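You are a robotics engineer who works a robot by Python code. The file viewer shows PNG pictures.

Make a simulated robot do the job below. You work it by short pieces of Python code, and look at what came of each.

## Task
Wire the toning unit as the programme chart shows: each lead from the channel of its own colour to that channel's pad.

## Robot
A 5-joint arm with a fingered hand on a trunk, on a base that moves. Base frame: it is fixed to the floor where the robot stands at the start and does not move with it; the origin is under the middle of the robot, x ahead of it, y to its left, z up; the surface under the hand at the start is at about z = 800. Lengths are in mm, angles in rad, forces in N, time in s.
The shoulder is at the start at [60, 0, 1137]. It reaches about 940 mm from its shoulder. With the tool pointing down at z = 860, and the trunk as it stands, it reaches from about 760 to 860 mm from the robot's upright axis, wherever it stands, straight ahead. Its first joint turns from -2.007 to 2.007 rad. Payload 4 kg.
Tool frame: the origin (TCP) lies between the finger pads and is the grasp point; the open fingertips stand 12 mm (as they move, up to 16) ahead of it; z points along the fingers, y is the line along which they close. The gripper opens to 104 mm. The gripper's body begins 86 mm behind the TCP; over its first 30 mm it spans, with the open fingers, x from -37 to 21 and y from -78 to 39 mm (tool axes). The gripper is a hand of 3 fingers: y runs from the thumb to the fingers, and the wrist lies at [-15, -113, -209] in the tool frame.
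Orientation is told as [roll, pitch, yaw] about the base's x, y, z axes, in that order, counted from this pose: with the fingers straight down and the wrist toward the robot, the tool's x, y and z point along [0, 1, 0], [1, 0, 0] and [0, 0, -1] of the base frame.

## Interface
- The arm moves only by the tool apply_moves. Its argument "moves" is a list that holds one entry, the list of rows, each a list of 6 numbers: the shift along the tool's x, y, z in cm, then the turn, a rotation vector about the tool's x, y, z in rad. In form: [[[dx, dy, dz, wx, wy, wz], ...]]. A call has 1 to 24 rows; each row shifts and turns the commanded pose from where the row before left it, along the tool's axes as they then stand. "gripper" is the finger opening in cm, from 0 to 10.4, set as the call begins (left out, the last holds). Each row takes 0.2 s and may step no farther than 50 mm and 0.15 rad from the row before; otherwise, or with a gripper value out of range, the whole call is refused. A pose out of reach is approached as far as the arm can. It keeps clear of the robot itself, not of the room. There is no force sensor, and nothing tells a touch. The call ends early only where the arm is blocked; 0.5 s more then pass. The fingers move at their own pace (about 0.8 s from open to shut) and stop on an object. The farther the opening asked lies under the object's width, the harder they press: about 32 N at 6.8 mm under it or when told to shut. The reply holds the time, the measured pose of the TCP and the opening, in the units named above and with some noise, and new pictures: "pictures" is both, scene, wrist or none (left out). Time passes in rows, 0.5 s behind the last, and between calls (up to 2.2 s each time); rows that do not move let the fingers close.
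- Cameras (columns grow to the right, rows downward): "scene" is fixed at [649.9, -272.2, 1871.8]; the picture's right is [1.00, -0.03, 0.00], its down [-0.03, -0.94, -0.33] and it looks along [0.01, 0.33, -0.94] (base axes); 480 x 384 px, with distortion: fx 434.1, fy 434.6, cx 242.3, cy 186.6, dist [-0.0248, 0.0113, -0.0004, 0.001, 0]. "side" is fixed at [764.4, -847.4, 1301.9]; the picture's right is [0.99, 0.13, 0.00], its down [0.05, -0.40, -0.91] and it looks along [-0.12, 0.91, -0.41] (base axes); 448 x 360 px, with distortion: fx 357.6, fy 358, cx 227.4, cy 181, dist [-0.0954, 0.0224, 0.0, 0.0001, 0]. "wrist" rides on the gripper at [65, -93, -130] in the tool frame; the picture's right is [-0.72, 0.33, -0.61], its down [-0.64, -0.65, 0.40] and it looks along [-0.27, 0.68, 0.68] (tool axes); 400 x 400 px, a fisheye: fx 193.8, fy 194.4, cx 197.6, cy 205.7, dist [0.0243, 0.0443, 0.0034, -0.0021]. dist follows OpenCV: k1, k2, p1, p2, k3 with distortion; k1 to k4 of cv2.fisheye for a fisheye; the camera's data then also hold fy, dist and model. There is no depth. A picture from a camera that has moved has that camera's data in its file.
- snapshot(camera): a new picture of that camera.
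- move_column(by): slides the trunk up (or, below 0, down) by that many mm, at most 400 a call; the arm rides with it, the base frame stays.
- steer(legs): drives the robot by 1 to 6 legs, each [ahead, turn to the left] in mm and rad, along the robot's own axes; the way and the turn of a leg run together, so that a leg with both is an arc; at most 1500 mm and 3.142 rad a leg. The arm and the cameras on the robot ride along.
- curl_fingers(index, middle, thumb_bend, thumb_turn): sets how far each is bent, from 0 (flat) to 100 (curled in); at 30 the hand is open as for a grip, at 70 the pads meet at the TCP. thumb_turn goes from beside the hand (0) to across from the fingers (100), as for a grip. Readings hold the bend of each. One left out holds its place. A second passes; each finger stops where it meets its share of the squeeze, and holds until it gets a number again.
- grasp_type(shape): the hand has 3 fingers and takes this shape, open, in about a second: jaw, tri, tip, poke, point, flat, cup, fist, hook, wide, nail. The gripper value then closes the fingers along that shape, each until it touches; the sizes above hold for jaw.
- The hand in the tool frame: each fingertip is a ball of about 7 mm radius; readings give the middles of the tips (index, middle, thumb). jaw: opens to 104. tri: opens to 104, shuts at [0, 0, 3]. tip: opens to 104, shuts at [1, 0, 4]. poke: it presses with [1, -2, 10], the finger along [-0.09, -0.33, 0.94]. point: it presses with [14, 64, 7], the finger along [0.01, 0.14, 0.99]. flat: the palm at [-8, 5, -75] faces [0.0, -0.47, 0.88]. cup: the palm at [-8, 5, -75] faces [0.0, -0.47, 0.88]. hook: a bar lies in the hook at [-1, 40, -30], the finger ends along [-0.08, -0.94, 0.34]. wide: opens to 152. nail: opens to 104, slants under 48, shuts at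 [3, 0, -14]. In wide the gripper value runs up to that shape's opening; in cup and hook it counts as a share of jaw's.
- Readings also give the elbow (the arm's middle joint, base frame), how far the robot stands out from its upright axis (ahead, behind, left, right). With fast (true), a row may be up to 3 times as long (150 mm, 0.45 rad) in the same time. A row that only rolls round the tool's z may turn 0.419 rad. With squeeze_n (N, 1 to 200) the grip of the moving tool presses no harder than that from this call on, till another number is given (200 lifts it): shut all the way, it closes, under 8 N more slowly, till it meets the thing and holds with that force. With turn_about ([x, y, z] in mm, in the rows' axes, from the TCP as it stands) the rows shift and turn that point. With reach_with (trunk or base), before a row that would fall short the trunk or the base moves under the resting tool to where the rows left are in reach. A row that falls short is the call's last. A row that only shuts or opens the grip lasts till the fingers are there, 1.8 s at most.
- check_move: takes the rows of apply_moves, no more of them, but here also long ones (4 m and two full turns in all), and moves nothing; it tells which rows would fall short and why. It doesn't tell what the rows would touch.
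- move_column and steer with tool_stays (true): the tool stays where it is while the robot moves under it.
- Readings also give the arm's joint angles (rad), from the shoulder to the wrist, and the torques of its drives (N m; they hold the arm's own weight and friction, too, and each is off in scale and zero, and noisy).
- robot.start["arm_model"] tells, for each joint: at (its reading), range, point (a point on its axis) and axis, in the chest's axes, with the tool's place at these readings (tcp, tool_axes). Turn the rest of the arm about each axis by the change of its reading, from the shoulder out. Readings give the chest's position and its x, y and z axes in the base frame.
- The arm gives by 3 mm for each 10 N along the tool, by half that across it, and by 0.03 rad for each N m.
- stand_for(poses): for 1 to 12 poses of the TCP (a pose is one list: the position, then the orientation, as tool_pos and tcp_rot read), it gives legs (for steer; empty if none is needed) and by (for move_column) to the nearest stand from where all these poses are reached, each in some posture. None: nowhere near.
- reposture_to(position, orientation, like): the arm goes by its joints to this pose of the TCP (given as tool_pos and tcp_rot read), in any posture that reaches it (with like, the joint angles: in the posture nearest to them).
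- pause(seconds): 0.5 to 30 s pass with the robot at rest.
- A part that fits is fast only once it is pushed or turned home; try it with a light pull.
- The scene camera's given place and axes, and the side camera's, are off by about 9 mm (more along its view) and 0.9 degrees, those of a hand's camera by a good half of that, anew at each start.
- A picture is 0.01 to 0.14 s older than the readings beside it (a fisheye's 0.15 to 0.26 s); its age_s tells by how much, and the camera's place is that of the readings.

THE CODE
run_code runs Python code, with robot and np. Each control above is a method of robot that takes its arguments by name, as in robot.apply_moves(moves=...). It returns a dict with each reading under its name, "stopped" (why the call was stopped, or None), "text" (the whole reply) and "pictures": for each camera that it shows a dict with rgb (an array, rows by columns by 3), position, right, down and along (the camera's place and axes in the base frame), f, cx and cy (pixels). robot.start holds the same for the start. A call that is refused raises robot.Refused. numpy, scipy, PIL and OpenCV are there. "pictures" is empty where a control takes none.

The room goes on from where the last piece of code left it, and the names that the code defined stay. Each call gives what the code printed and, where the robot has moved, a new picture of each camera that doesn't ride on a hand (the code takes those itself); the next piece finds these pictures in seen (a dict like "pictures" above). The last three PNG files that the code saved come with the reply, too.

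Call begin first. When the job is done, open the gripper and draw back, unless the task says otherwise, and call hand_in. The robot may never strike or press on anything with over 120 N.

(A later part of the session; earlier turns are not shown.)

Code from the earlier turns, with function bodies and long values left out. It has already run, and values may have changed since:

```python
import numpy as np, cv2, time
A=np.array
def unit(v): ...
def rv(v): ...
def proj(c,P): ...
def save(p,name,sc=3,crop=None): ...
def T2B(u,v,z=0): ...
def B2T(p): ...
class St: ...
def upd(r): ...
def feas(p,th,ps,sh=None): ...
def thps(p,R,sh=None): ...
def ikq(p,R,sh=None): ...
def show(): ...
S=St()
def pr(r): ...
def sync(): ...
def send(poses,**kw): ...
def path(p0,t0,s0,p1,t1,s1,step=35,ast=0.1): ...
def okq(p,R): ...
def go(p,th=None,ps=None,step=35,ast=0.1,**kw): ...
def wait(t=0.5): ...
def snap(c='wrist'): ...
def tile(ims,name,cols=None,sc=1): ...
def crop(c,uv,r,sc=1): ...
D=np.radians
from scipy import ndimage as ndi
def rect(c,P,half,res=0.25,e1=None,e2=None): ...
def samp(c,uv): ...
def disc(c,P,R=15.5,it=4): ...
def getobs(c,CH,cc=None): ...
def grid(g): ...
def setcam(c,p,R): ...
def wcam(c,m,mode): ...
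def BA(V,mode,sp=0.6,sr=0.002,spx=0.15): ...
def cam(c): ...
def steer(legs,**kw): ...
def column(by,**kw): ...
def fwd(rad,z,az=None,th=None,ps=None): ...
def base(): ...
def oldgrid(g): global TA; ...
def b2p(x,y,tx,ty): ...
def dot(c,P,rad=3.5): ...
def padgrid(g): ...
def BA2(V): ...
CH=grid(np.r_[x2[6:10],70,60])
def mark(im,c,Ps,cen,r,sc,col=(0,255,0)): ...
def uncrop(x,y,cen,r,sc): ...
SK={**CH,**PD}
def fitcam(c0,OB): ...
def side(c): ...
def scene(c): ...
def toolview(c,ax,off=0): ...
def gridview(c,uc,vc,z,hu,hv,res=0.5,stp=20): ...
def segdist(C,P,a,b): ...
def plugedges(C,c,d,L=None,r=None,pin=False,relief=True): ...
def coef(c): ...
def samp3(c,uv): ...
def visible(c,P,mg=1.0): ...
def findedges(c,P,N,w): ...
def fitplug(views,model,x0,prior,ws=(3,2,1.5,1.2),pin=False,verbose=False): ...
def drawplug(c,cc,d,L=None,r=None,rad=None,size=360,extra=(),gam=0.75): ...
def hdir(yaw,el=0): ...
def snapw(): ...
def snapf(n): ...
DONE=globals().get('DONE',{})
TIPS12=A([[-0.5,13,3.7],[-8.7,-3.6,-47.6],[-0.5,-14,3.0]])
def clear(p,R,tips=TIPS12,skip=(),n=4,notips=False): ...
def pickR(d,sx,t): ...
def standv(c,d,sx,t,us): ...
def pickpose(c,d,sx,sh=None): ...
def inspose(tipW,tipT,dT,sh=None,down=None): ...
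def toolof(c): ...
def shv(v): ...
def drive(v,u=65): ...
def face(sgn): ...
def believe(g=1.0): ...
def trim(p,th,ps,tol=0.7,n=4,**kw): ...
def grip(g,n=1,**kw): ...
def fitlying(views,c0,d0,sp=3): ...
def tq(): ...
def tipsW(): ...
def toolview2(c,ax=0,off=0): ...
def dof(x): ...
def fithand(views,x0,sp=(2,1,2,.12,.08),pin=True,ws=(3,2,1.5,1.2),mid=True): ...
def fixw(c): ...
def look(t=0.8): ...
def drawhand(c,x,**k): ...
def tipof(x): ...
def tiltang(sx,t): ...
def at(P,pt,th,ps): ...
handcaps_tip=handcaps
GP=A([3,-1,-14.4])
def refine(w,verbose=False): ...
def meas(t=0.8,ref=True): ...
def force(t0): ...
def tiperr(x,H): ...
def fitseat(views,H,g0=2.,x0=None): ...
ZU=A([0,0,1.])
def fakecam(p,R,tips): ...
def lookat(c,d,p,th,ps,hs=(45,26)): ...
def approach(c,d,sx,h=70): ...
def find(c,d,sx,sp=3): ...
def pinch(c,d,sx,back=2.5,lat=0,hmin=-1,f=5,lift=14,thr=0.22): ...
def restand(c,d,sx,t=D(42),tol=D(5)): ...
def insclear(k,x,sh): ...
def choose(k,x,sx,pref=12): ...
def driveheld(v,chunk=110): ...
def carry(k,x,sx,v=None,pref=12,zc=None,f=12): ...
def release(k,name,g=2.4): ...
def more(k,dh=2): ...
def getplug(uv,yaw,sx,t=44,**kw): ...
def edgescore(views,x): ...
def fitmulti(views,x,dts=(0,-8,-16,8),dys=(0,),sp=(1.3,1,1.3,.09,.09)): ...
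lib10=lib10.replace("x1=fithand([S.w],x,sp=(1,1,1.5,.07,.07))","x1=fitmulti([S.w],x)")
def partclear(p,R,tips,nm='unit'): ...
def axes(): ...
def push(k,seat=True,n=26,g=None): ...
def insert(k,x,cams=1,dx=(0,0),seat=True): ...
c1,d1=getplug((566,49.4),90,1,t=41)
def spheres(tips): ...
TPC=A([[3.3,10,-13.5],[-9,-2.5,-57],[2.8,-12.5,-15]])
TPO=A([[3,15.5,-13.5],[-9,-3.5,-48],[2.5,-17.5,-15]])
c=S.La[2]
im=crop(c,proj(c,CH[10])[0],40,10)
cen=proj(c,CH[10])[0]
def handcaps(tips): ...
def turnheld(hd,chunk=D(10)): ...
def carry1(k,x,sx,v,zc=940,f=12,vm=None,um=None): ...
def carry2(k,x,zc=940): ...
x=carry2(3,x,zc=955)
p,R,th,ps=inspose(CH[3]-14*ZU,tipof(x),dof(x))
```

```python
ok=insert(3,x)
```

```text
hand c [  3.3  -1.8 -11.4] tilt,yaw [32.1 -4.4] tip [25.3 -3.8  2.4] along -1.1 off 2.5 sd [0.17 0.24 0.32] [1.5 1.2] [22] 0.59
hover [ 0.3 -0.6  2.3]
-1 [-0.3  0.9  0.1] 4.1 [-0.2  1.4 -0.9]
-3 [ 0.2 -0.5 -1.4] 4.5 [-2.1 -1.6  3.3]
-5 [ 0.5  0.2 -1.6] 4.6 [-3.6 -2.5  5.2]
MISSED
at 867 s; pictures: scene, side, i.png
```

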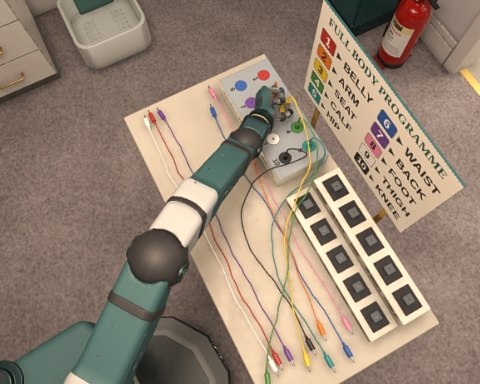

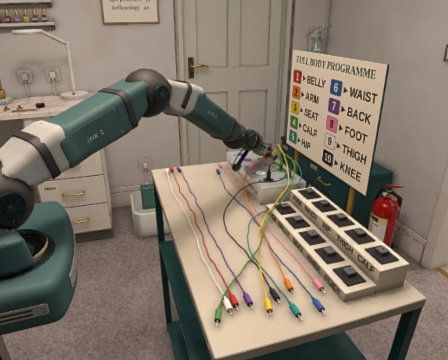

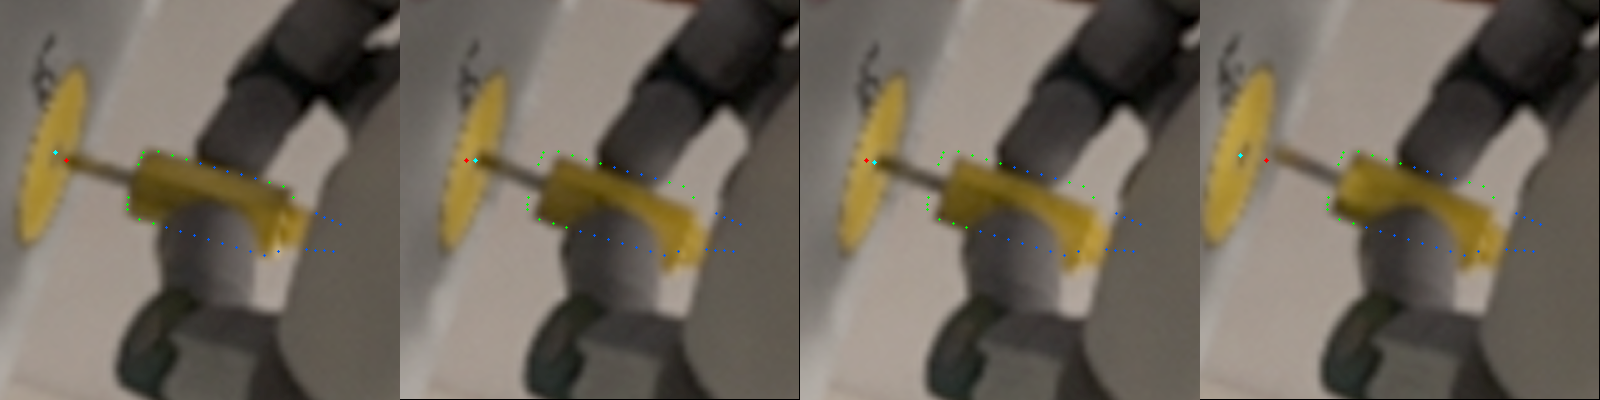

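```python
grip(0,1,squeeze_n=9);La=look();print(S.r['width'],S.r['fingertips'])
x1=fitmulti(La,x+A([-1,0,1,0,0]),dts=(0,-10,-20,8),dys=(0,8),sp=(2,1.2,2,.12,.1))
tile([drawhand(c_,x1,extra=[CH[3]],size=500,rad=None if i%3==0 else 16) for i,c_ in enumerate(La)],'h.png',3)
```

```text
4.2 [[4.1, 9.2, -12.0], [-9.3, -2.7, -56.1], [2.2, -13.0, -13.6]]
hand c [ 1.4 -2.  -9.5] tilt,yaw [29.1  2.2] tip [24.1 -1.   3.1] along -0.1 off 3.7 sd [0.29 0.42 0.55] [2.8 2. ] [23, 14, 15] 0.71 score 2735
at 868 s; pictures: scene, side, h.png
```

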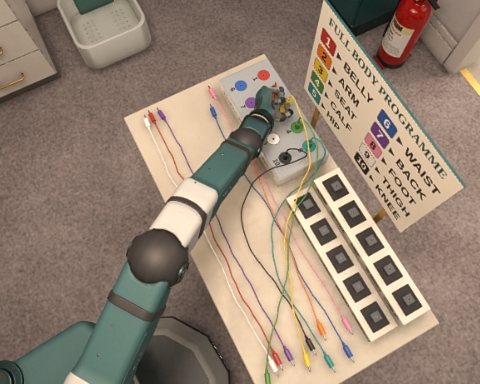

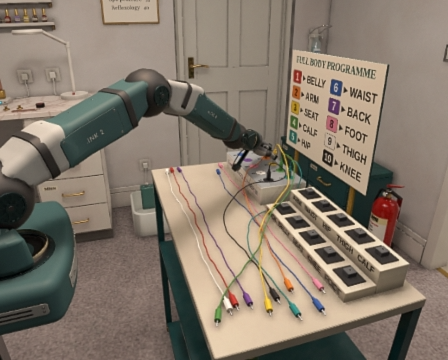

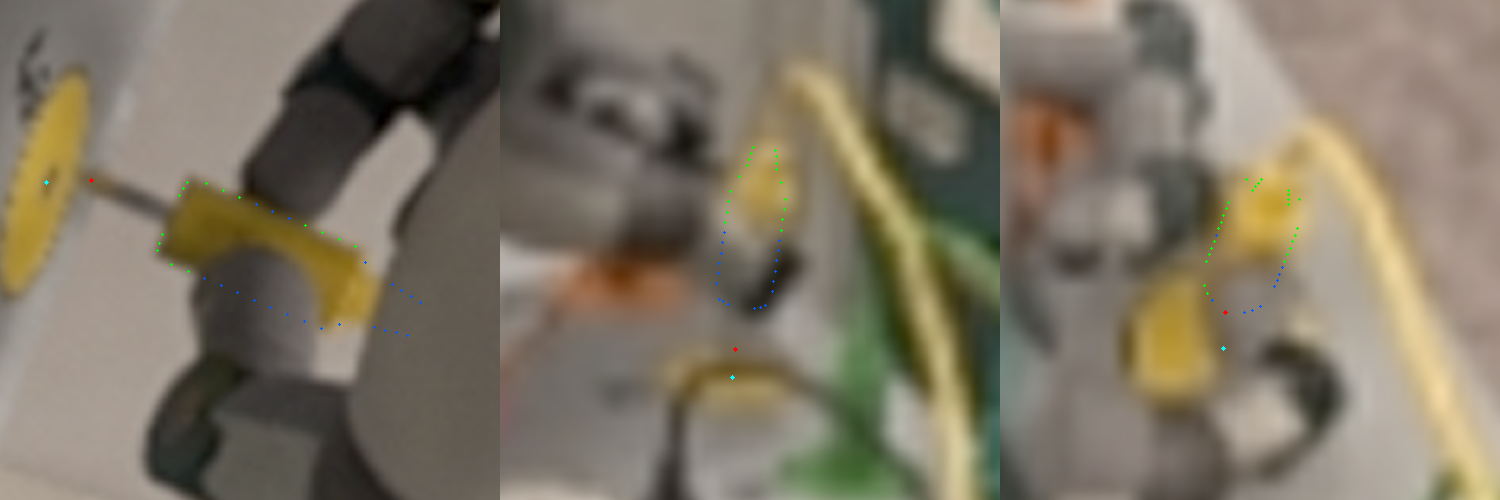

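```python
w=snapw();refine(w,True)
def seatgrip(uv,sx,x,t=45,drag=9,fmax=4.5):
    th,ps=tiltang(sx,D(t));P=T2B(*uv,850)
    go(at(P,GP,th,ps),th,ps,step=20,ast=0.07);P[2]=823
    trim(at(P,GP,th,ps),th,ps,step=8,n=2,tol=1);t0=tq();W_=[S.w];grip(0,1,squeeze_n=6)
    dh=S.mR@A([sx*np.cos(D(t)),0,np.sin(D(t))]);dh[2]=0;dh=unit(dh)
    for s_,h in ((0,814),(.3,811),(.55,809),(.75,807.5),(.9,806),(1,805)):
        Q=P+s_*drag*dh;Q[2]=h;go(at(Q,GP,th,ps),th,ps,step=1.5);meas(.5);F=force(t0);print(h,tipsW()[:,2].round(1),S.r['width'],F)
        if F[2]>fmax and h<809: break
    W_.append(S.w);go(S.cp+20*ZU,step=5);meas();W_.append(S.w)
    x0=x.copy();tt=D(t-6) if sx>0 else np.pi-D(t-6);al=(x[:3]-GP)@dof(x);x0[3]=tt;x0[:3]=GP+al*dof(x0)
    x=fitmulti([S.w],x0,dts=(0,-8,8));print(S.r['width'],S.r['fingertips']);tile([drawhand(w,x,size=400) for w in W_],'s.png');return x
go(S.cp+70*ZU,step=10);go(T2B(680,-20,950),step=20);go(T2B(605,20,900),step=20)
x=seatgrip((603,25),1,x1)
```

```text
refine [3, 7] [-0.03  0.31  0.43] 0.3
814 [813.4 814. ] 4.6 [1.2 0.4 0.3]
811 [811.8 812.3] 5.0 [-0.1  0.8  2.7]
809 [811.6 812. ] 4.9 [-1.8 -1.2  4.4]
807.5 [810.9 810.9] 5.4 [-3.6 -2.5  7.6]
hand c [  2.7  -1.6 -14.2] tilt,yaw [46.6  2.6] tip [20.6 -0.5  4.7] along -0.1 off 0.3 sd [0.4  0.49 0.73] [4.1 3. ] [12] 0.65 score 473
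5.0 [[2.8, 8.5, -13.4], [-8.9, -3.3, -55.5], [2.2, -12.2, -14.8]]
at 892 s; pictures: scene, side, s.png
```

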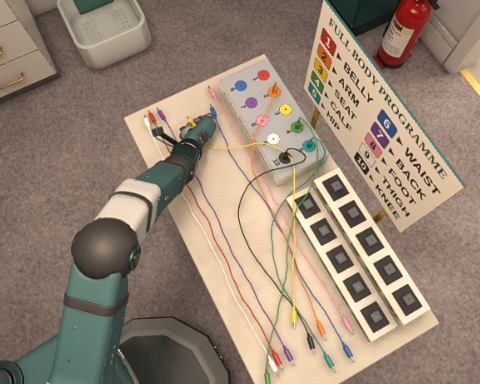

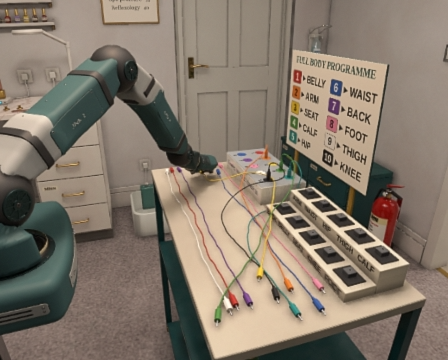

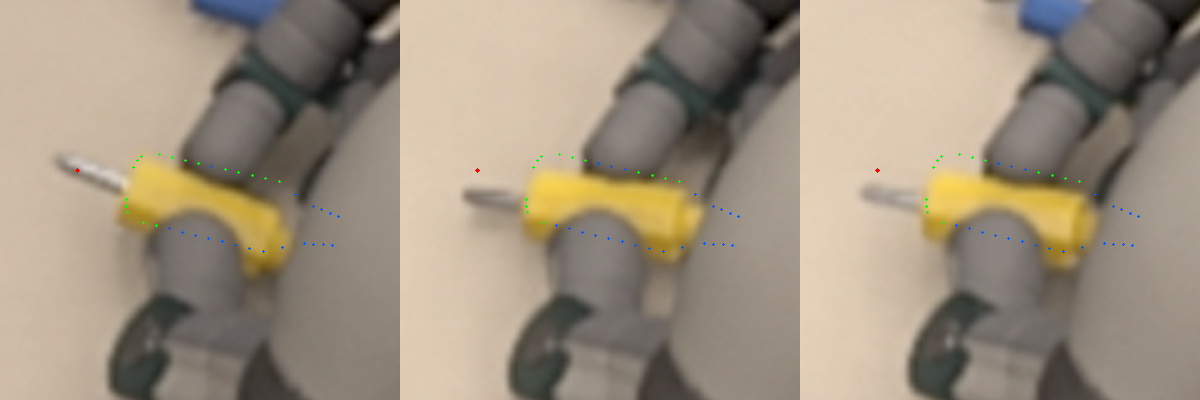

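```python
th,ps=thps(S.cp,S.cR_)
go(at(T2B(603,30,811),GP,th,ps),step=4);meas(.5);cw=S.mp+S.mR@(GP+A([-3,0,3]));dw=S.mR@dof(A([0,0,0,D(45),0]))
grip(2.0,4);wait(.5);go(S.cp+A([0,0,50]),step=10)
dw[2]=0;dw=unit(dw);cw[2]=805.8
p,R,t=pickpose(cw,dw,1);ws=lookat(cw,dw,p,th,ps)
tile([gridview(w,603,30,806,50,50,0.2,10) for w in ws],'a.png');print(B2T(cw),B2T(dw),np.degrees(t))
```

```text
[602.665  30.382 805.8  ] [-0.087  0.996  0.   ] 44.696931602643446
at 901 s; pictures: scene, side, a.png
```

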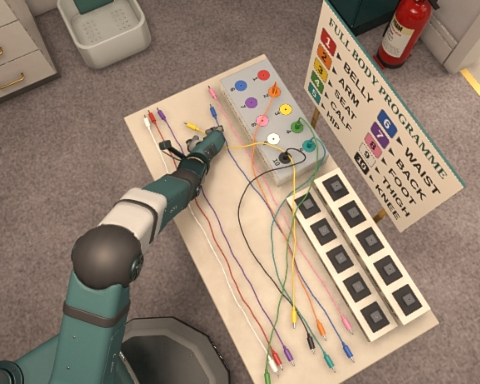

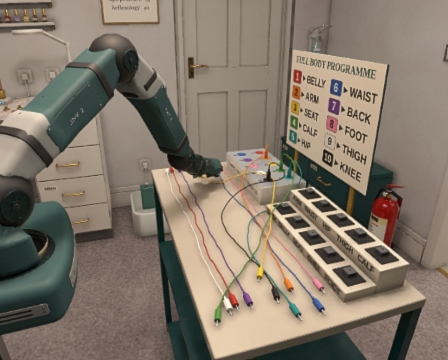

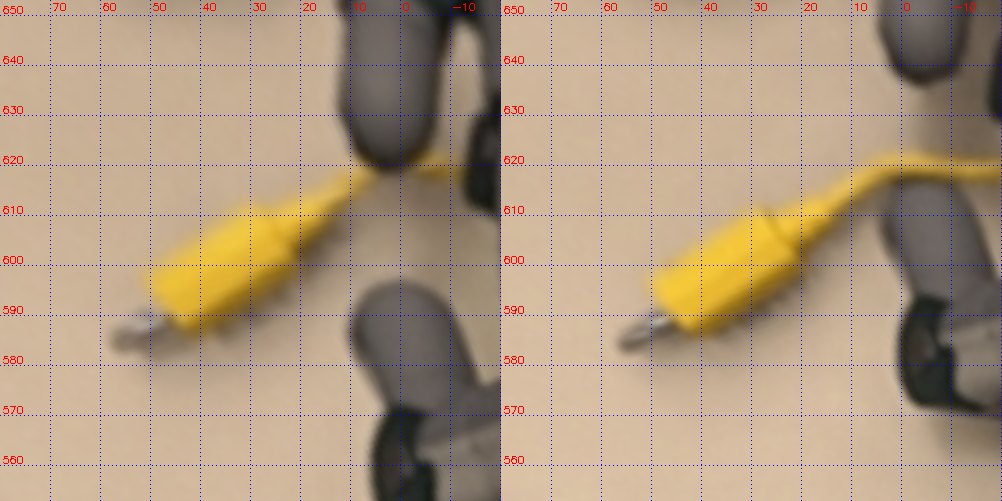

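```python
lib10=lib10.replace("if tq()[3]-t0[3]>thr: break","if force(t0)[2]>thr or (tipsW()[:,2].max()<807.6 and force(t0)[2]>1): break").replace("thr=0.22","thr=4.0").replace("hmin=-1","hmin=-3");exec(lib10)
c1,d1=fitlying(ws,T2B(598,35.5,805.8),hdir(D(122)));c1,d1=find(c1,d1,1,sp=1.5)
x=pinch(c1,d1,1,back=3)
assert 4<S.r['width']<10
grip(0,1,squeeze_n=10);go(S.cp+25*ZU,step=8)
x=seatgrip((600,20),1,x,t=47,drag=12)
```

```text
lying [598.6  34.7 805.8] 125.6 [0.21 0.26 0.29 0.01] [26, 29] 0.65
lying [599.1  35.  805.8] 123.1 [0.17 0.17 0.3  0.01] [28, 24] 0.76
lying [599.1  35.  805.8] 123.0 [0.17 0.17 0.3  0.01] [28, 24] 0.75
tilt 12.2 clear [(64.9, 'unit', 8), (174.2, 'plug2', 8)]
touch -1.0 [ 1.9 -1.   1.1] [807.5 809.2] [-0.2  0.4  4.5]
shut 9.8 [[2.4, 9.4, -13.7], [-8.4, -4.1, -51.1], [3.2, -13.3, -16.4]] [806.1 808.8]
lifted 8.5 [[3.9, 9.9, -13.7], [-8.0, -2.7, -54.0], [2.6, -12.7, -15.0]]
hand c [  7.2  -1.4 -12.3] tilt,yaw [22.1 -1. ] tip [31.3 -1.9 -2.6] along -4.4 off 0.4 sd [0.37 0.47 0.63] [3.6 2.5] [26] 0.48 score 944
814 [814.1 815.2] 6.8 [ 0.4 -0.1 -0.4]
811 [811. 812.] 6.8 [-0.3 -0.1  0.3]
809 [809.7 809.9] 6.8 [-1.9  0.4  3. ]
807.5 [808.9 808.8] 8.3 [-0.8 -0.1  1. ]
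806 [808.8 808.1] 6.8 [-0.9 -1.   3.4]
805 [808.8 808.1] 6.9 [-2.1 -1.3  4.8]
hand c [  5.9  -2.7 -11.6] tilt,yaw [41.9 -3.6] tip [25.2 -4.4  5.8] along -4.2 off 0.2 sd [0.24 0.45 0.66] [3.5 2.6] [28] 0.42 score 1079
6.2 [[3.1, 9.1, -13.9], [-8.7, -3.0, -54.2], [2.2, -14.4, -14.8]]
at 940 s; pictures: scene, side, f.png, p.png, s.png
```

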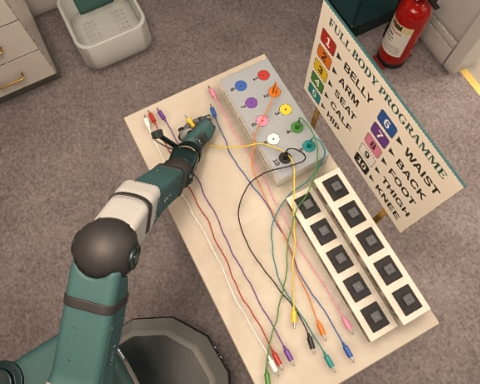

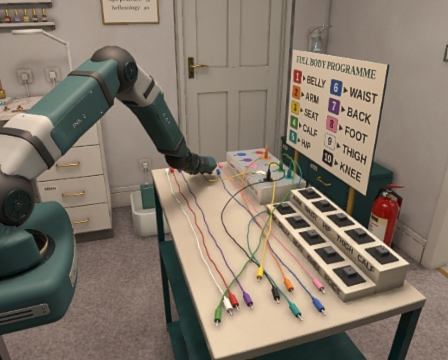

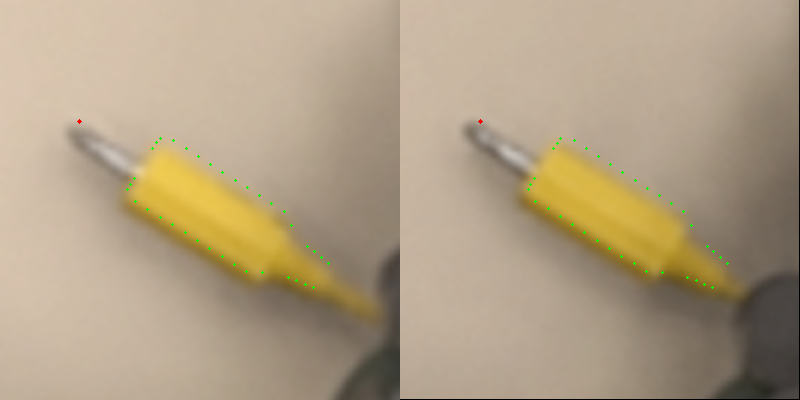

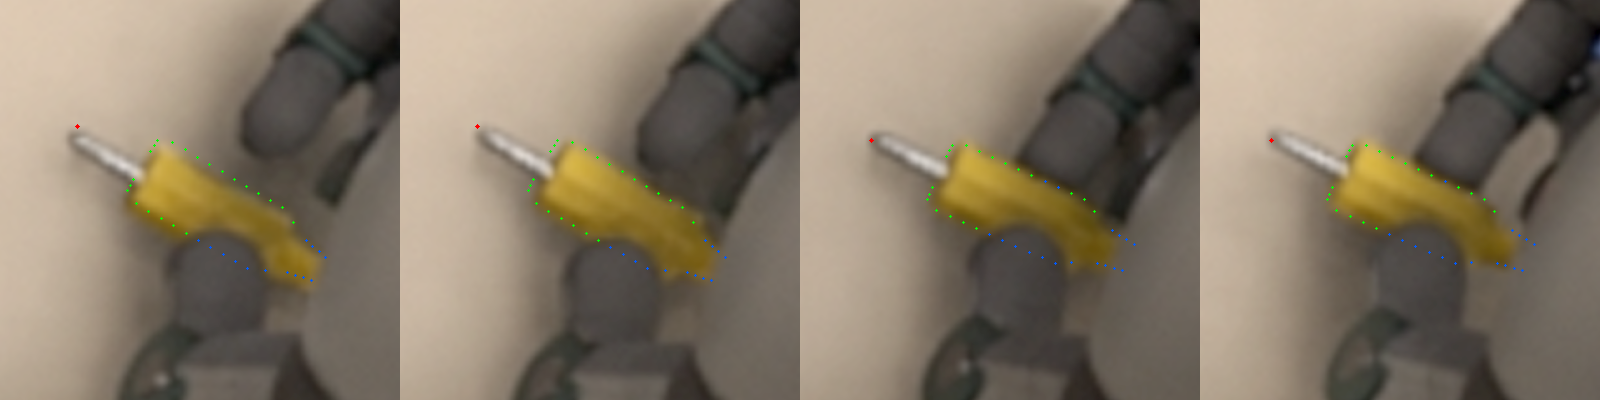

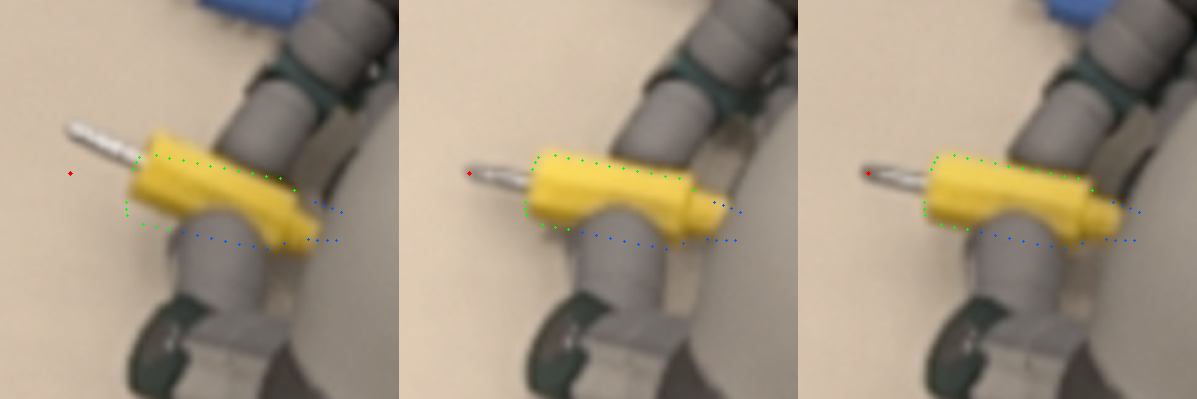

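```python
CM=A([[.299,.587,.114],[-.169,-.331,.5],[.5,-.419,-.081]])*A([1.6,3.0,3.0])[:,None]
def coef(c):
    if 'coef' not in c:
        im=c['rgb'].astype(float)@CM.T; c['coef']=[ndi.spline_filter(im[...,k],3) for k in range(3)]
    return c['coef']
grip(0,1,squeeze_n=12);go(T2B(605,10,880),step=15)
p,R,th,ps=inspose(CH[3]+12*ZU,tipof(x),dof(x));go(T2B(640,-40,955),th,ps,step=20,ast=0.07)
x=carry2(3,x,zc=955)
```

```text
hand c [  6.   -1.7 -10.2] tilt,yaw [34.1 -4.7] tip [27.5 -3.8  4.3] along -4.6 off 1.8 sd [0.21 0.35 0.45] [2.  1.8] [25, 18, 15] 0.67 score 3045
clear ((4.8, 'plug2', 2), np.float64(643.6037796691738), np.True_)
[-0.023  0.27  -0.408]
hand c [  6.2  -2.  -11. ] tilt,yaw [36.2 -4.1] tip [27.2 -3.8  4.3] along -4.4 off 0.9 sd [0.18 0.29 0.38] [1.6 1.4] [26, 13, 15] 0.66
width 6.0 (3.1, 'plug2', 2)
at 957 s; pictures: scene, side, h.png, w.png
```

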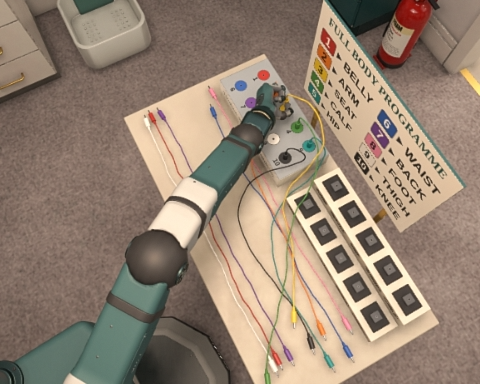

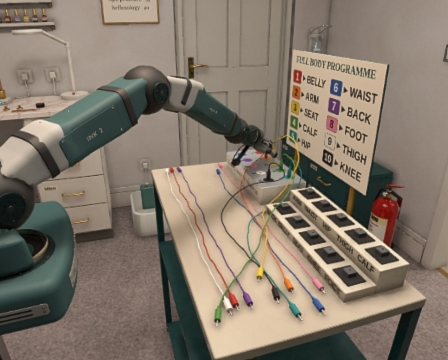

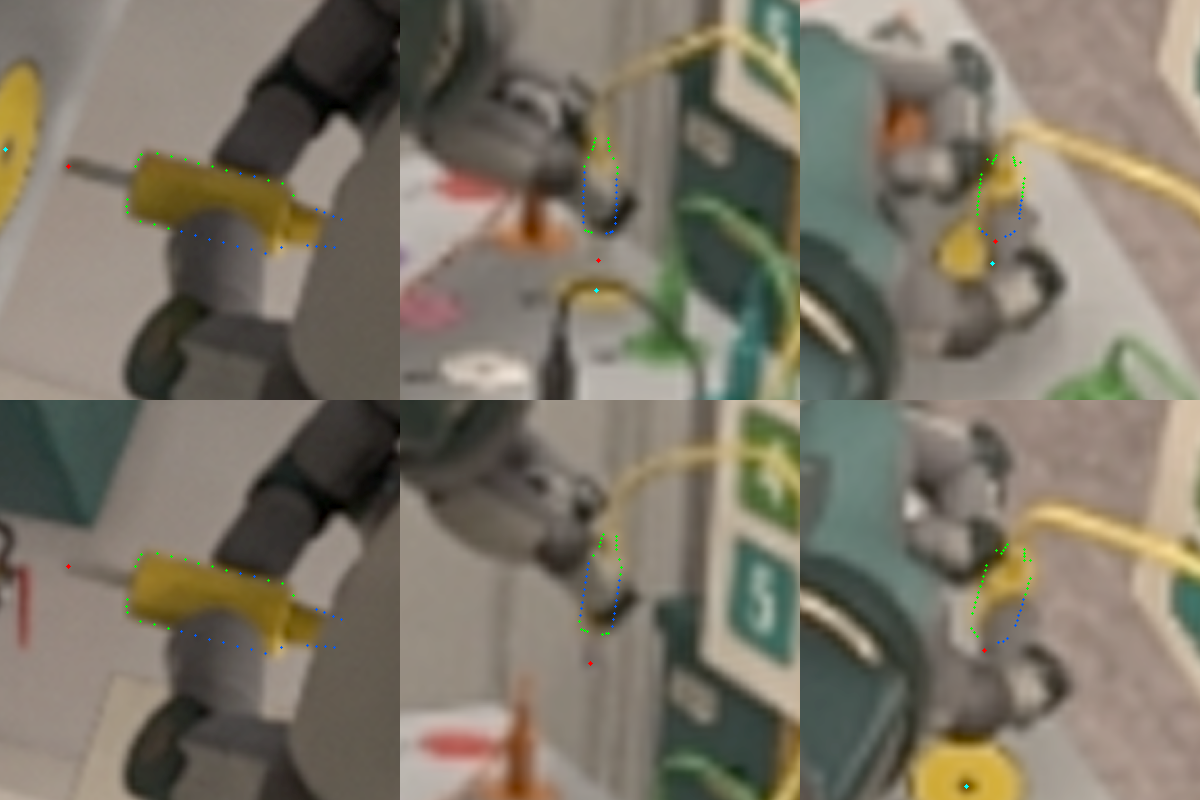

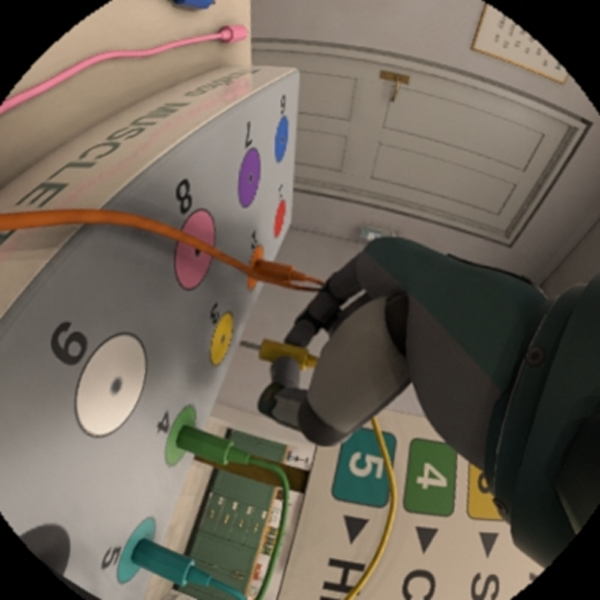

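```python
ok=insert(3,x,cams=3)
```

```text
hand c [  5.5  -2.1 -11. ] tilt,yaw [37.  -6.6] tip [26.2 -5.1  4.5] along -4.4 off 0.5 sd [0.14 0.23 0.28] [1.2 1.2] [26, 12, 15] 0.59
hover [ 0.  -1.4  3.8]
hand c [  5.5  -2.1 -11. ] tilt,yaw [36.8 -6.7] tip [26.2 -5.1  4.5] along -4.3 off 0.6 sd [0.14 0.22 0.28] [1.3 1.2] [26, 10, 18] 0.75
hover [0.1 0.  2.8]
-1 [-1.2 -1.5 -1.8] 5.9 [0.1 0.6 1.5]
-3 [-1.4 -1.5 -2.8] 5.7 [-0.1  0.6  2.3]
-5 [-0.9 -0.8 -2.9] 5.3 [0.6 0.9 4.2]
-7 [-0.7 -0.8 -5.5] 5.3 [1.  1.3 4.8]
hand c [  6.   -1.6 -10.8] tilt,yaw [40.6 -6.1] tip [25.7 -4.4  6. ] along -3.3 off 1.4 sd [0.27 0.49 0.73] [3.9 2.9] [25] 0.56
[-0.6 -1.  -7.5] 4.8 [-0.9  0.7  4.9]   gap 6.3 (sd 0.2) lean [-0.4 -1.7] [16, 13, 15] 0.74
[-0.9 -0.8 -8.5] 4.8 [-3.4 -0.2  7.8]   gap 5.2 (sd 0.2) lean [-0.3 -1.1] [15, 13, 14] 0.81
[ 0.   0.2 -9.4] 4.8 [-4.2 -0.8  9. ]   gap 4.2 (sd 0.2) lean [0.3 1.2] [17, 12, 14] 0.8
[  0.2   0.6 -10.5] 4.8 [-4.8 -0.6 11. ]   gap 3.7 (sd 0.2) lean [2.1 3.1] [16, 13, 17] 0.82
[ -0.5  -0.4 -13.2] 4.8 [-4.6 -0.4  9.3]   gap 1.2 (sd 0.2) lean [0.3 0.3] [15, 13, 14] 0.81
[ -0.6  -0.6 -14.5] 4.8 [-3.6  0.   9.4]   gap 0.2 (sd 0.2) lean [ 0.2 -0.4] [14, 13, 12] 0.77
[ -0.6  -0.6 -14.5] 4.8 [-3.6 -0.2 10.4]   gap 0.1 (sd 0.2) lean [0.5 0.2] [15, 13, 14] 0.77
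[  0.2  -0.5 -14.9] 4.9 [-7.1 -2.2 13.2]   gap 0.2 (sd 0.2) lean [-0.3 -1.1] [16, 13, 12] 0.86
[  0.    0.4 -14.9] 4.8 [-8.1 -3.3 14.3]   gap 0.2 (sd 0.2) lean [0.3 1.1] [15, 13, 13] 0.72
[ -0.2   0.2 -15. ] 4.9 [-9.5 -3.5 16.2]   gap 0.1 (sd 0.1) lean [1.2 1.2] [15, 13, 11] 0.72
HOME
at 983 s; pictures: scene, side, i.png
```

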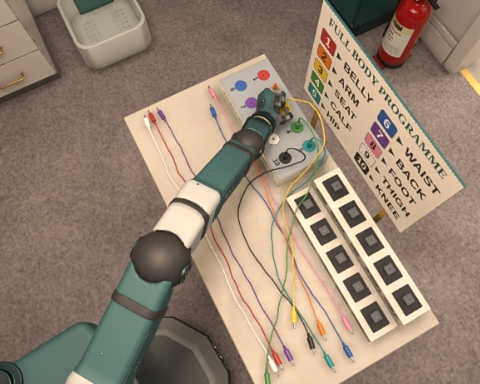

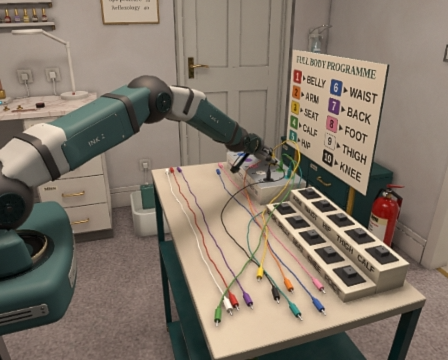

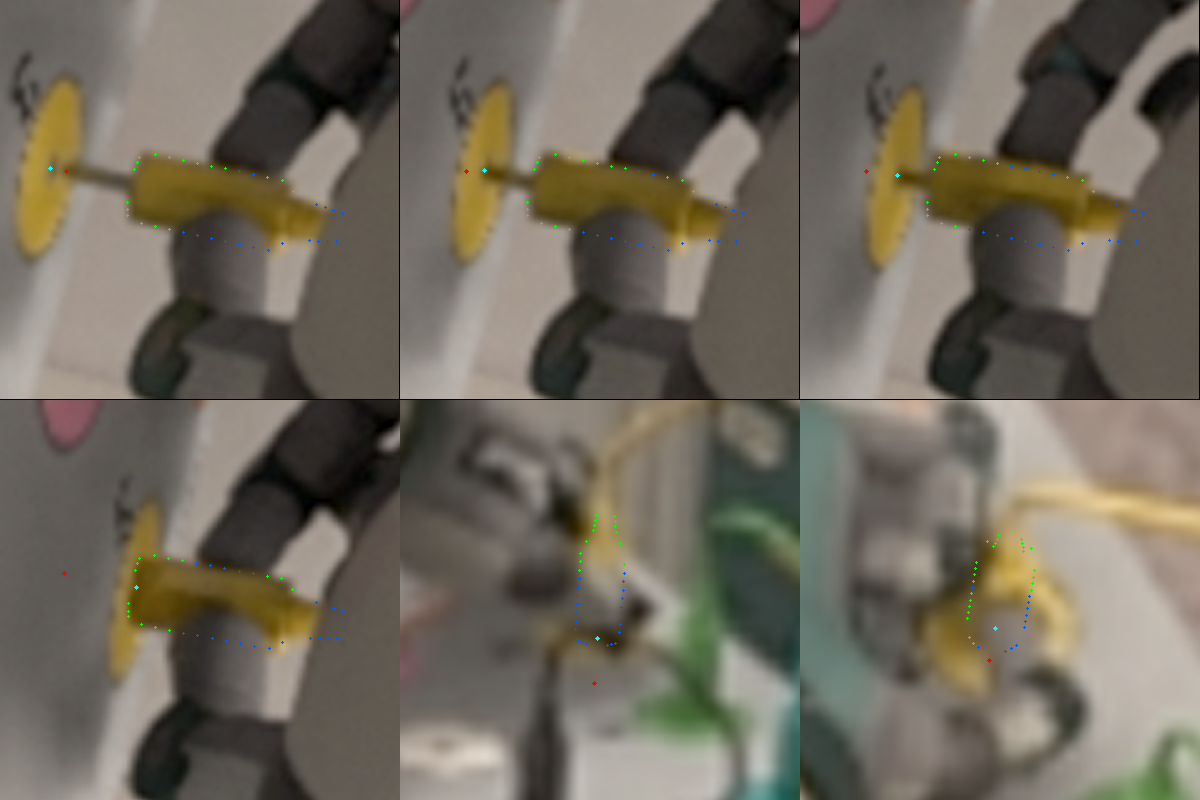

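```python
def release(k,name,g=2.0):
    H=SK[k]; p,th,ps=S.ins; F=force(S.t0)
    go(S.cp+ZU*max(0,F[2]-2)*0.6,th,ps,step=3); meas(.5); print('eased',force(S.t0))
    grip(g,4,squeeze_n=5); meas(.5); believe(0.8); print('open',S.r['width'],force(S.t0)); tips=A(S.r['fingertips'])
    hb=-S.cR_[:,2].copy(); hb[2]=0; hb=unit(hb); best=None
    for up in (3,10,18,26,34):
        pts=[S.cp+up*ZU,S.cp+(up+18)*ZU+26*hb,S.cp+(up+70)*ZU+50*hb]; a=S.cp+2*ZU; m=99
        for b in pts:
            for s_ in np.linspace(.2,1,5):
                q=a+(b-a)*s_; m=min([m]+[c[0] for c in clear(q,feas(q,th,ps),tips,n=9) if c[1] not in('unit',k,'tier1','tier2')])
            a=b
        if best is None or min(m,8)>best[0]+0.5: best=(min(m,8),up,pts)
    print('way out',best[:2]); pts=best[2]
    go(pts[0],step=5); go(pts[1],step=8); DONE[k]=name; meas(); wb=S.w
    go(pts[2],step=12); meas(); wc=S.w
    xs,pl=fitseat([wb,wc],H,0.3); tile([drawplug(wb,*pl,size=400),drawplug(wc,*pl,size=400),wc['rgb']],'r.png'); return xs
release(3,'yellow')
go(T2B(640,-60,990),D(45),D(0),step=25)
go(T2B(520,20,900),D(35),D(10),step=25);meas();wa=S.w
save(gridview(wa,570,70,806,150,90,0.3,10),'a.png',1)
```

```text
eased [-4.2 -1.6  4.3]
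open 19.9 [-2.3  2.5  1.2]
way out (3.8, 34)
  gap 0.5 (sd 0.2) lean [ 0.9 -1.4] [36, 36] 0.68
at 998 s; pictures: scene, side, r.png, a.png
```

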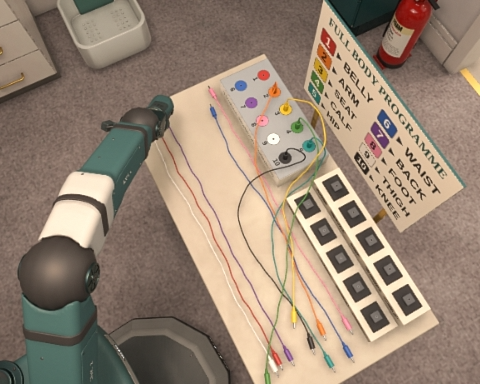

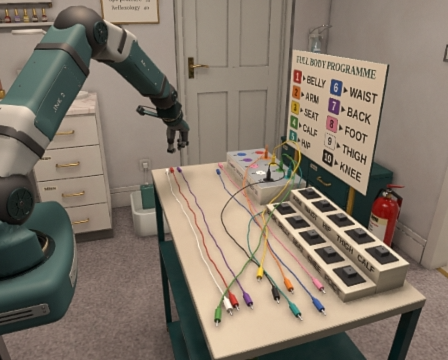

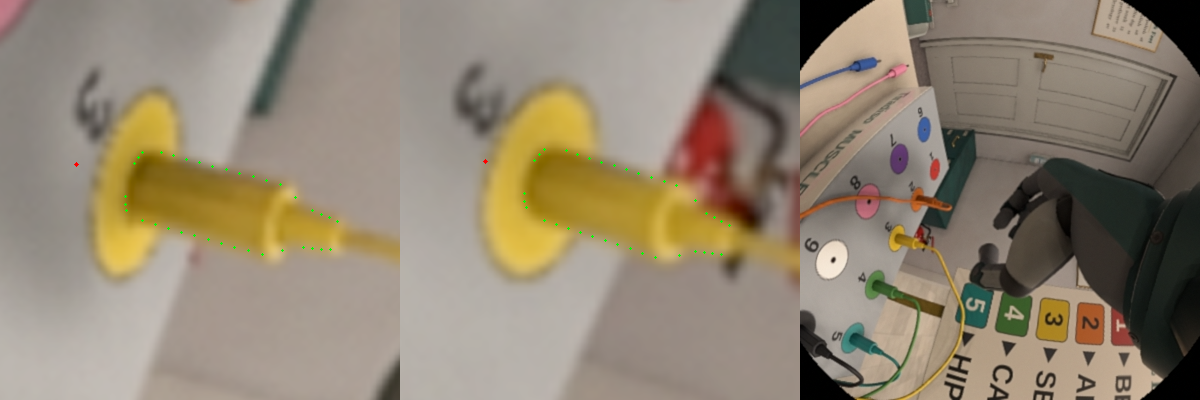

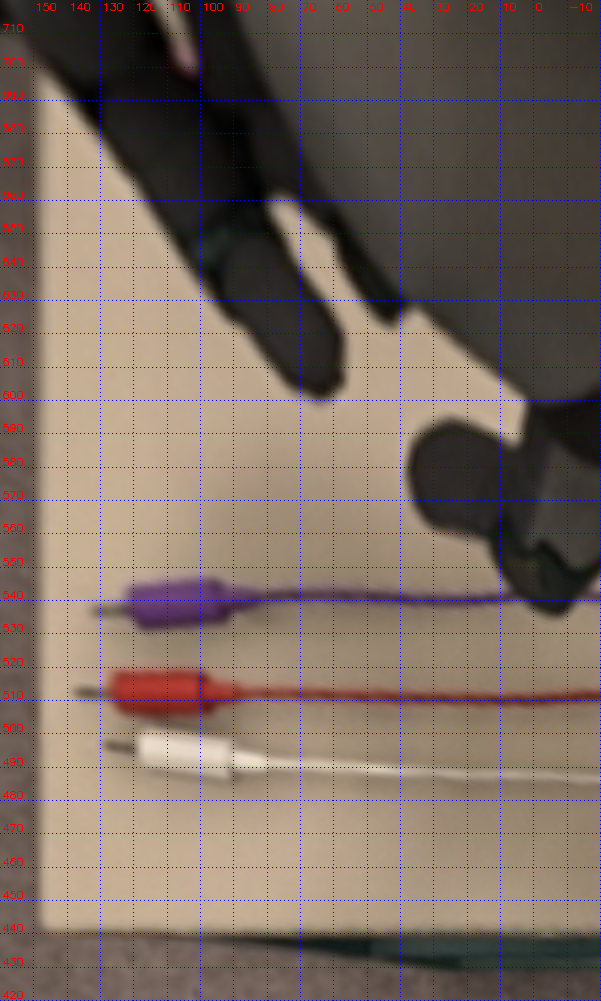

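```python
upd(robot.grasp_type(shape='poke'));wait(.5);print(S.r['fingertips'],S.r['width'])
FT=A(S.r['fingertips'][0]);th,ps=D(37),0
def fing(u,v,z,**k): return go(at(T2B(u,v,z),FT,th,ps),th,ps,**k)
print(trim(at(T2B(525.5,104,825),FT,th,ps),th,ps,step=15,n=3));t0=tq();wa=S.w
fing(525.5,104,809,step=3);meas(.5);print(tipsW(),force(t0));wb=S.w
fing(560,103,809,step=4);meas(.5);print(force(t0));wc=S.w
tile([gridview(w,550,100,806,80,50,0.3,10) for w in (wa,wb,wc)],'a.png')
```

```text
[[2.5, 1.0, 2.6], [-9.2, -3.6, -46.6], [6.4, -2.8, -40.6]] 0.0
[ 0.271 -0.012 -0.43 ]
[[524.849 102.768 809.822]
 [519.563 101.671 853.028]] [ 0.2  0.2 -0.2]
[ 0.6  0.  -1. ]
at 1011 s; pictures: scene, side, a.png
```

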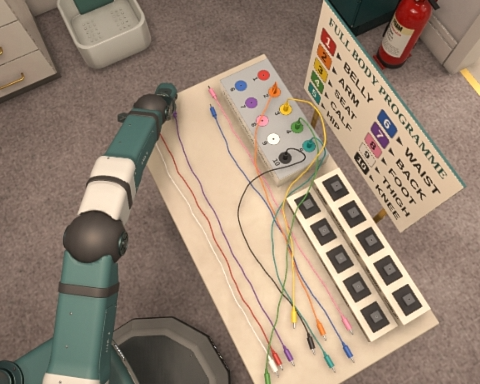

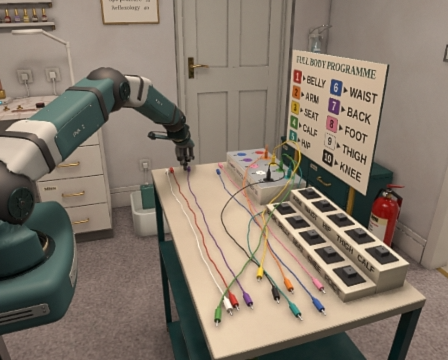

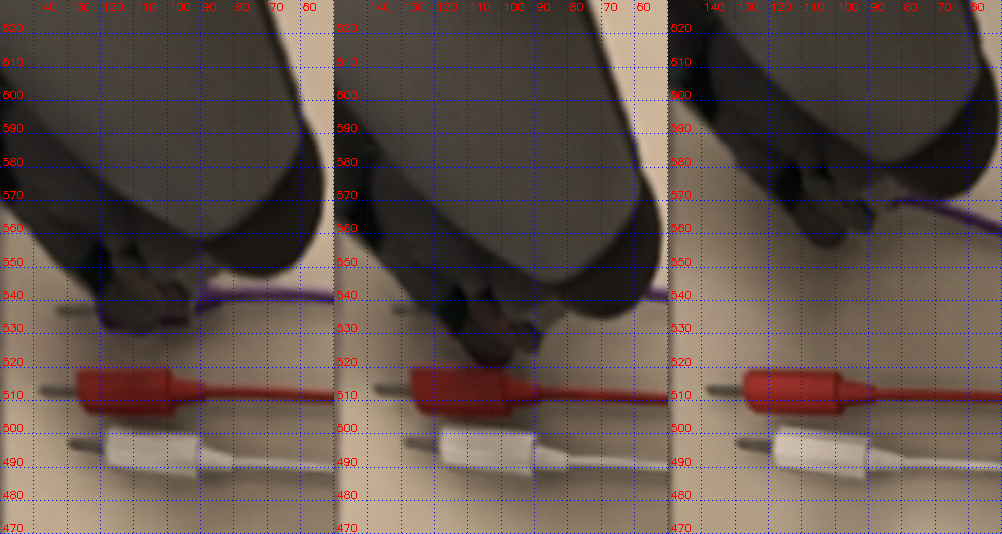

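```python
fing(588,99,809,step=4);fing(584,99,835,step=8)
print(trim(at(T2B(504.5,112,826),FT,th,ps),th,ps,step=15,n=3));t0=tq()
fing(504.5,112,816.5,step=3);meas(.5);print(tipsW()[0],force(t0))
fing(509,112,813,step=1.5);fing(514,111,809,step=1.5);meas(.5);print(tipsW()[0],force(t0));wb=S.w
fing(536,109,809,step=4);fing(532,109,860,step=10)
go(T2B(540,-10,900),D(35),D(10),step=25);meas();wa=S.w
tile([gridview(w,580,80,806,140,70,0.3,10) for w in (wb,wa)],'a.png')
```

```text
[-0.498  0.133  0.203]
[504.811 112.706 815.829] [-0.8  0.1  1.2]
[514.723 110.572 808.575] [-0.2 -0.2  0.1]
at 1029 s; pictures: scene, side, a.png
```

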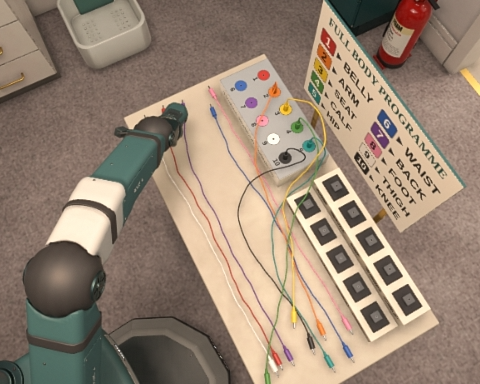

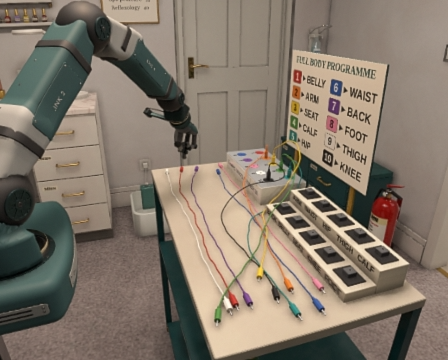

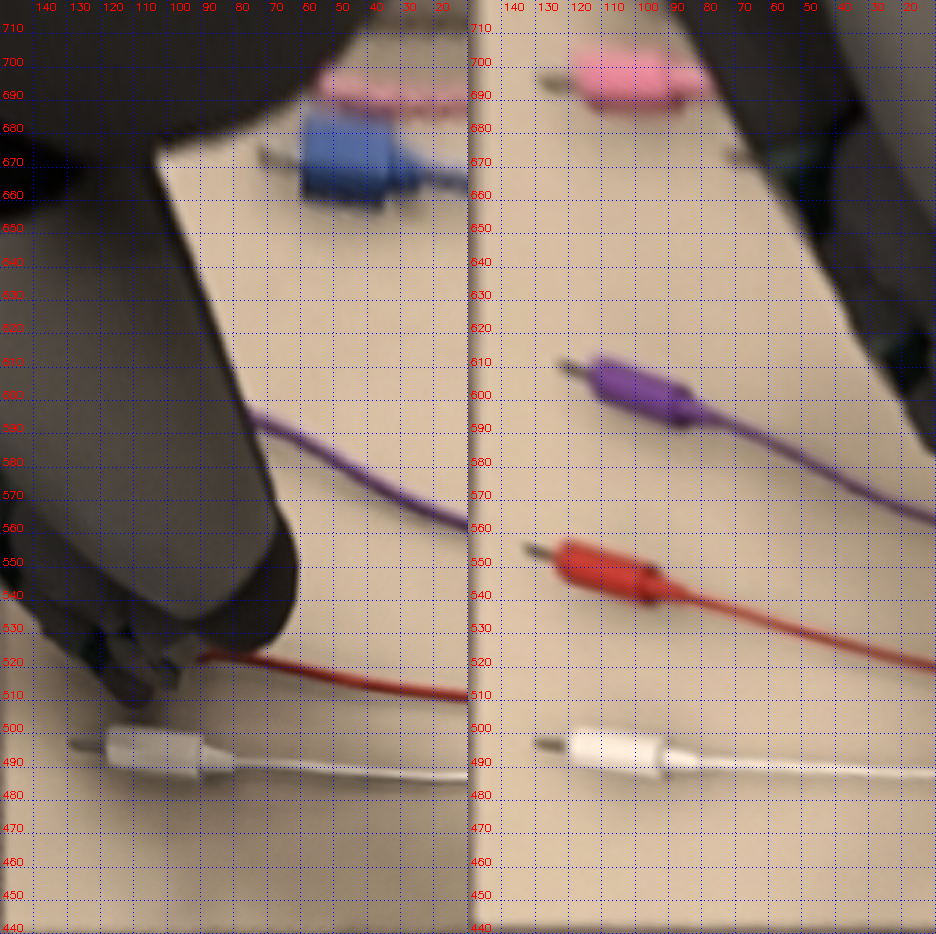

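```python
th,ps=D(50),0
tp=A([FT,[-9.2,-3.6,-46.6],[6.4,-2.8,-40.6]])
for u,v in ((684,46),(709,102)):
    p=at(T2B(u,v,809),FT,th,ps);print(clear(p,feas(p,th,ps),A([FT,[-9,-3.6,-46.6],[0,-19,-30]]),skip=('table',),n=2),ikq(p,feas(p,th,ps))[1])
print(trim(at(T2B(684,46,830),FT,th,ps),th,ps,step=15,n=2));t0=tq()
fing(684,46,810.5,step=3);meas(.5);print(tipsW()[0],force(t0))
fing(640,44,809.5,step=4);fing(644,44,840,step=8)
fing(690,104,840,step=15);print(trim(at(T2B(709,102,828),FT,th,ps),th,ps,step=10,n=2));t0=tq()
fing(709,102,809,step=3);meas(.5);print(tipsW()[0],force(t0))
fing(666,100,809,step=4);fing(670,100,860,step=8)
go(T2B(560,-40,900),D(35),D(10),step=25);meas();wa=S.w
tile([gridview(w,600,70,806,130,80,0.3,10) for w in (wa,)],'a.png')
```

```text
[(-2.3, 'unit', 8), (117.7, 'plug2', 10)] 640.3172656382719
[(-8.8, 'unit', 7), (119.4, 'plug2', 10)] 698.1875364777732
[-0.171 -0.212  0.219]
[683.906  44.928 811.305] [-1.4  1.3  0.3]
[0.305 0.295 4.677]
Traceback (most recent call last):
  File "code78", line 9, in <module>
    fing(709,102,809,step=3);meas(.5);print(tipsW()[0],force(t0))
    ~~~~^^^^^^^^^^^^^^^^^^^^
  File "code76", line 3, in fing
    def fing(u,v,z,**k): return go(at(T2B(u,v,z),FT,th,ps),th,ps,**k)
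                                ~~^^^^^^^^^^^^^^^^^^^^^^^^^^^^^^^^^^^
RuntimeError: unreachable [709.761  99.154 827.594] (None, np.float64(698.5358770504105))
at 1045 s; pictures: scene, side
```

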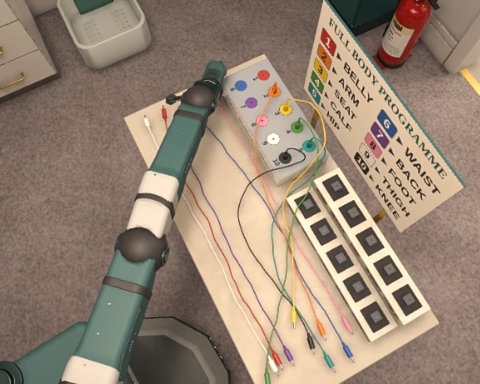

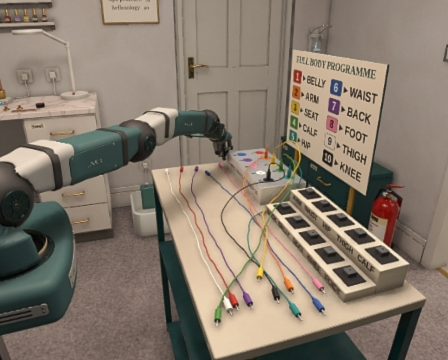

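```python
tp=A([FT,[-9,-3.6,-46.6],[0,-19,-30]]);best=None
for t_ in (55,62,70):
    for s_ in (-30,-15,0,15,30):
        p=at(T2B(708,103,809.5),FT,D(t_),D(s_));R=feas(p,D(t_),D(s_));c=clear(p,R,tp,skip=('table',),n=1)[0];Dd=ikq(p,R)[1];print(t_,s_,c,round(Dd),partclear(p,R,tp,'table')[[0,1,6,7,8,14]])
go(S.cp+T2B(-30,-10,40),step=10)
```

```text
55 -30 (6.0, 'unit', 0) 689 [ 3. 16. 40. 39. 45. 71.]
55 -15 (-0.1, 'unit', 7) 688 [ 3. 17. 39. 38. 46. 83.]
55 0 (-8.0, 'unit', 7) 686 [ 3. 17. 37. 36. 45. 96.]
55 15 (-13.7, 'unit', 7) 684 [  3.  17.  34.  33.  40. 109.]
55 30 (-20.4, 'unit', 7) 680 [  3.  15.  30.  29.  33. 120.]
62 -30 (6.0, 'unit', 0) 672 [ 3. 16. 39. 38. 47. 51.]
62 -15 (0.8, 'unit', 7) 672 [ 3. 18. 38. 37. 49. 65.]
62 0 (-7.6, 'unit', 7) 671 [ 3. 18. 36. 35. 47. 79.]
62 15 (-14.9, 'unit', 7) 669 [ 3. 17. 32. 31. 42. 93.]
62 30 (-21.2, 'unit', 7) 666 [  3.  16.  28.  27.  35. 105.]
70 -30 (6.0, 'unit', 0) 659 [ 3. 17. 37. 36. 49. 28.]
70 -15 (1.7, 'unit', 7) 659 [ 3. 18. 36. 35. 50. 43.]
70 0 (-8.1, 'unit', 7) 658 [ 3. 19. 34. 33. 48. 58.]
70 15 (-16.2, 'unit', 7) 657 [ 3. 18. 30. 29. 43. 72.]
70 30 (-23.7, 'unit', 8) 656 [ 3. 16. 25. 24. 36. 85.]
at 1046 s; pictures: scene, side
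```

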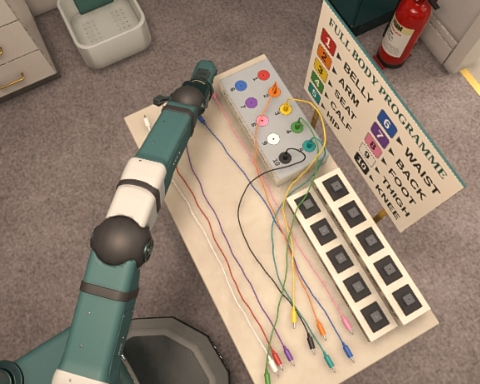

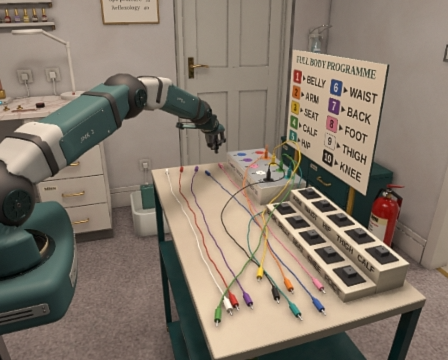

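```python
th,ps=D(62),D(-30)
fing(690,106,850,step=10);meas();believe()
print(trim(at(T2B(708.5,103,828),FT,th,ps),th,ps,step=8,n=3));t0=tq()
fing(708.5,103,809.5,step=3);meas(.5);print(tipsW()[0],force(t0))
fing(668,101,809.5,step=4);meas(.5);print(force(t0));fing(672,101,860,step=8)
go(T2B(560,-40,900),D(35),D(10),step=25);meas();wa=S.w
tile([gridview(w,600,70,806,130,80,0.3,10) for w in (wa,)],'a.png')
```

```text
[ 0.199  0.638 -0.017]
[709.645 102.228 808.526] [-0.4 -0.2  0.8]
[-3.4  0.3  2.7]
at 1062 s; pictures: scene, side, a.png
```

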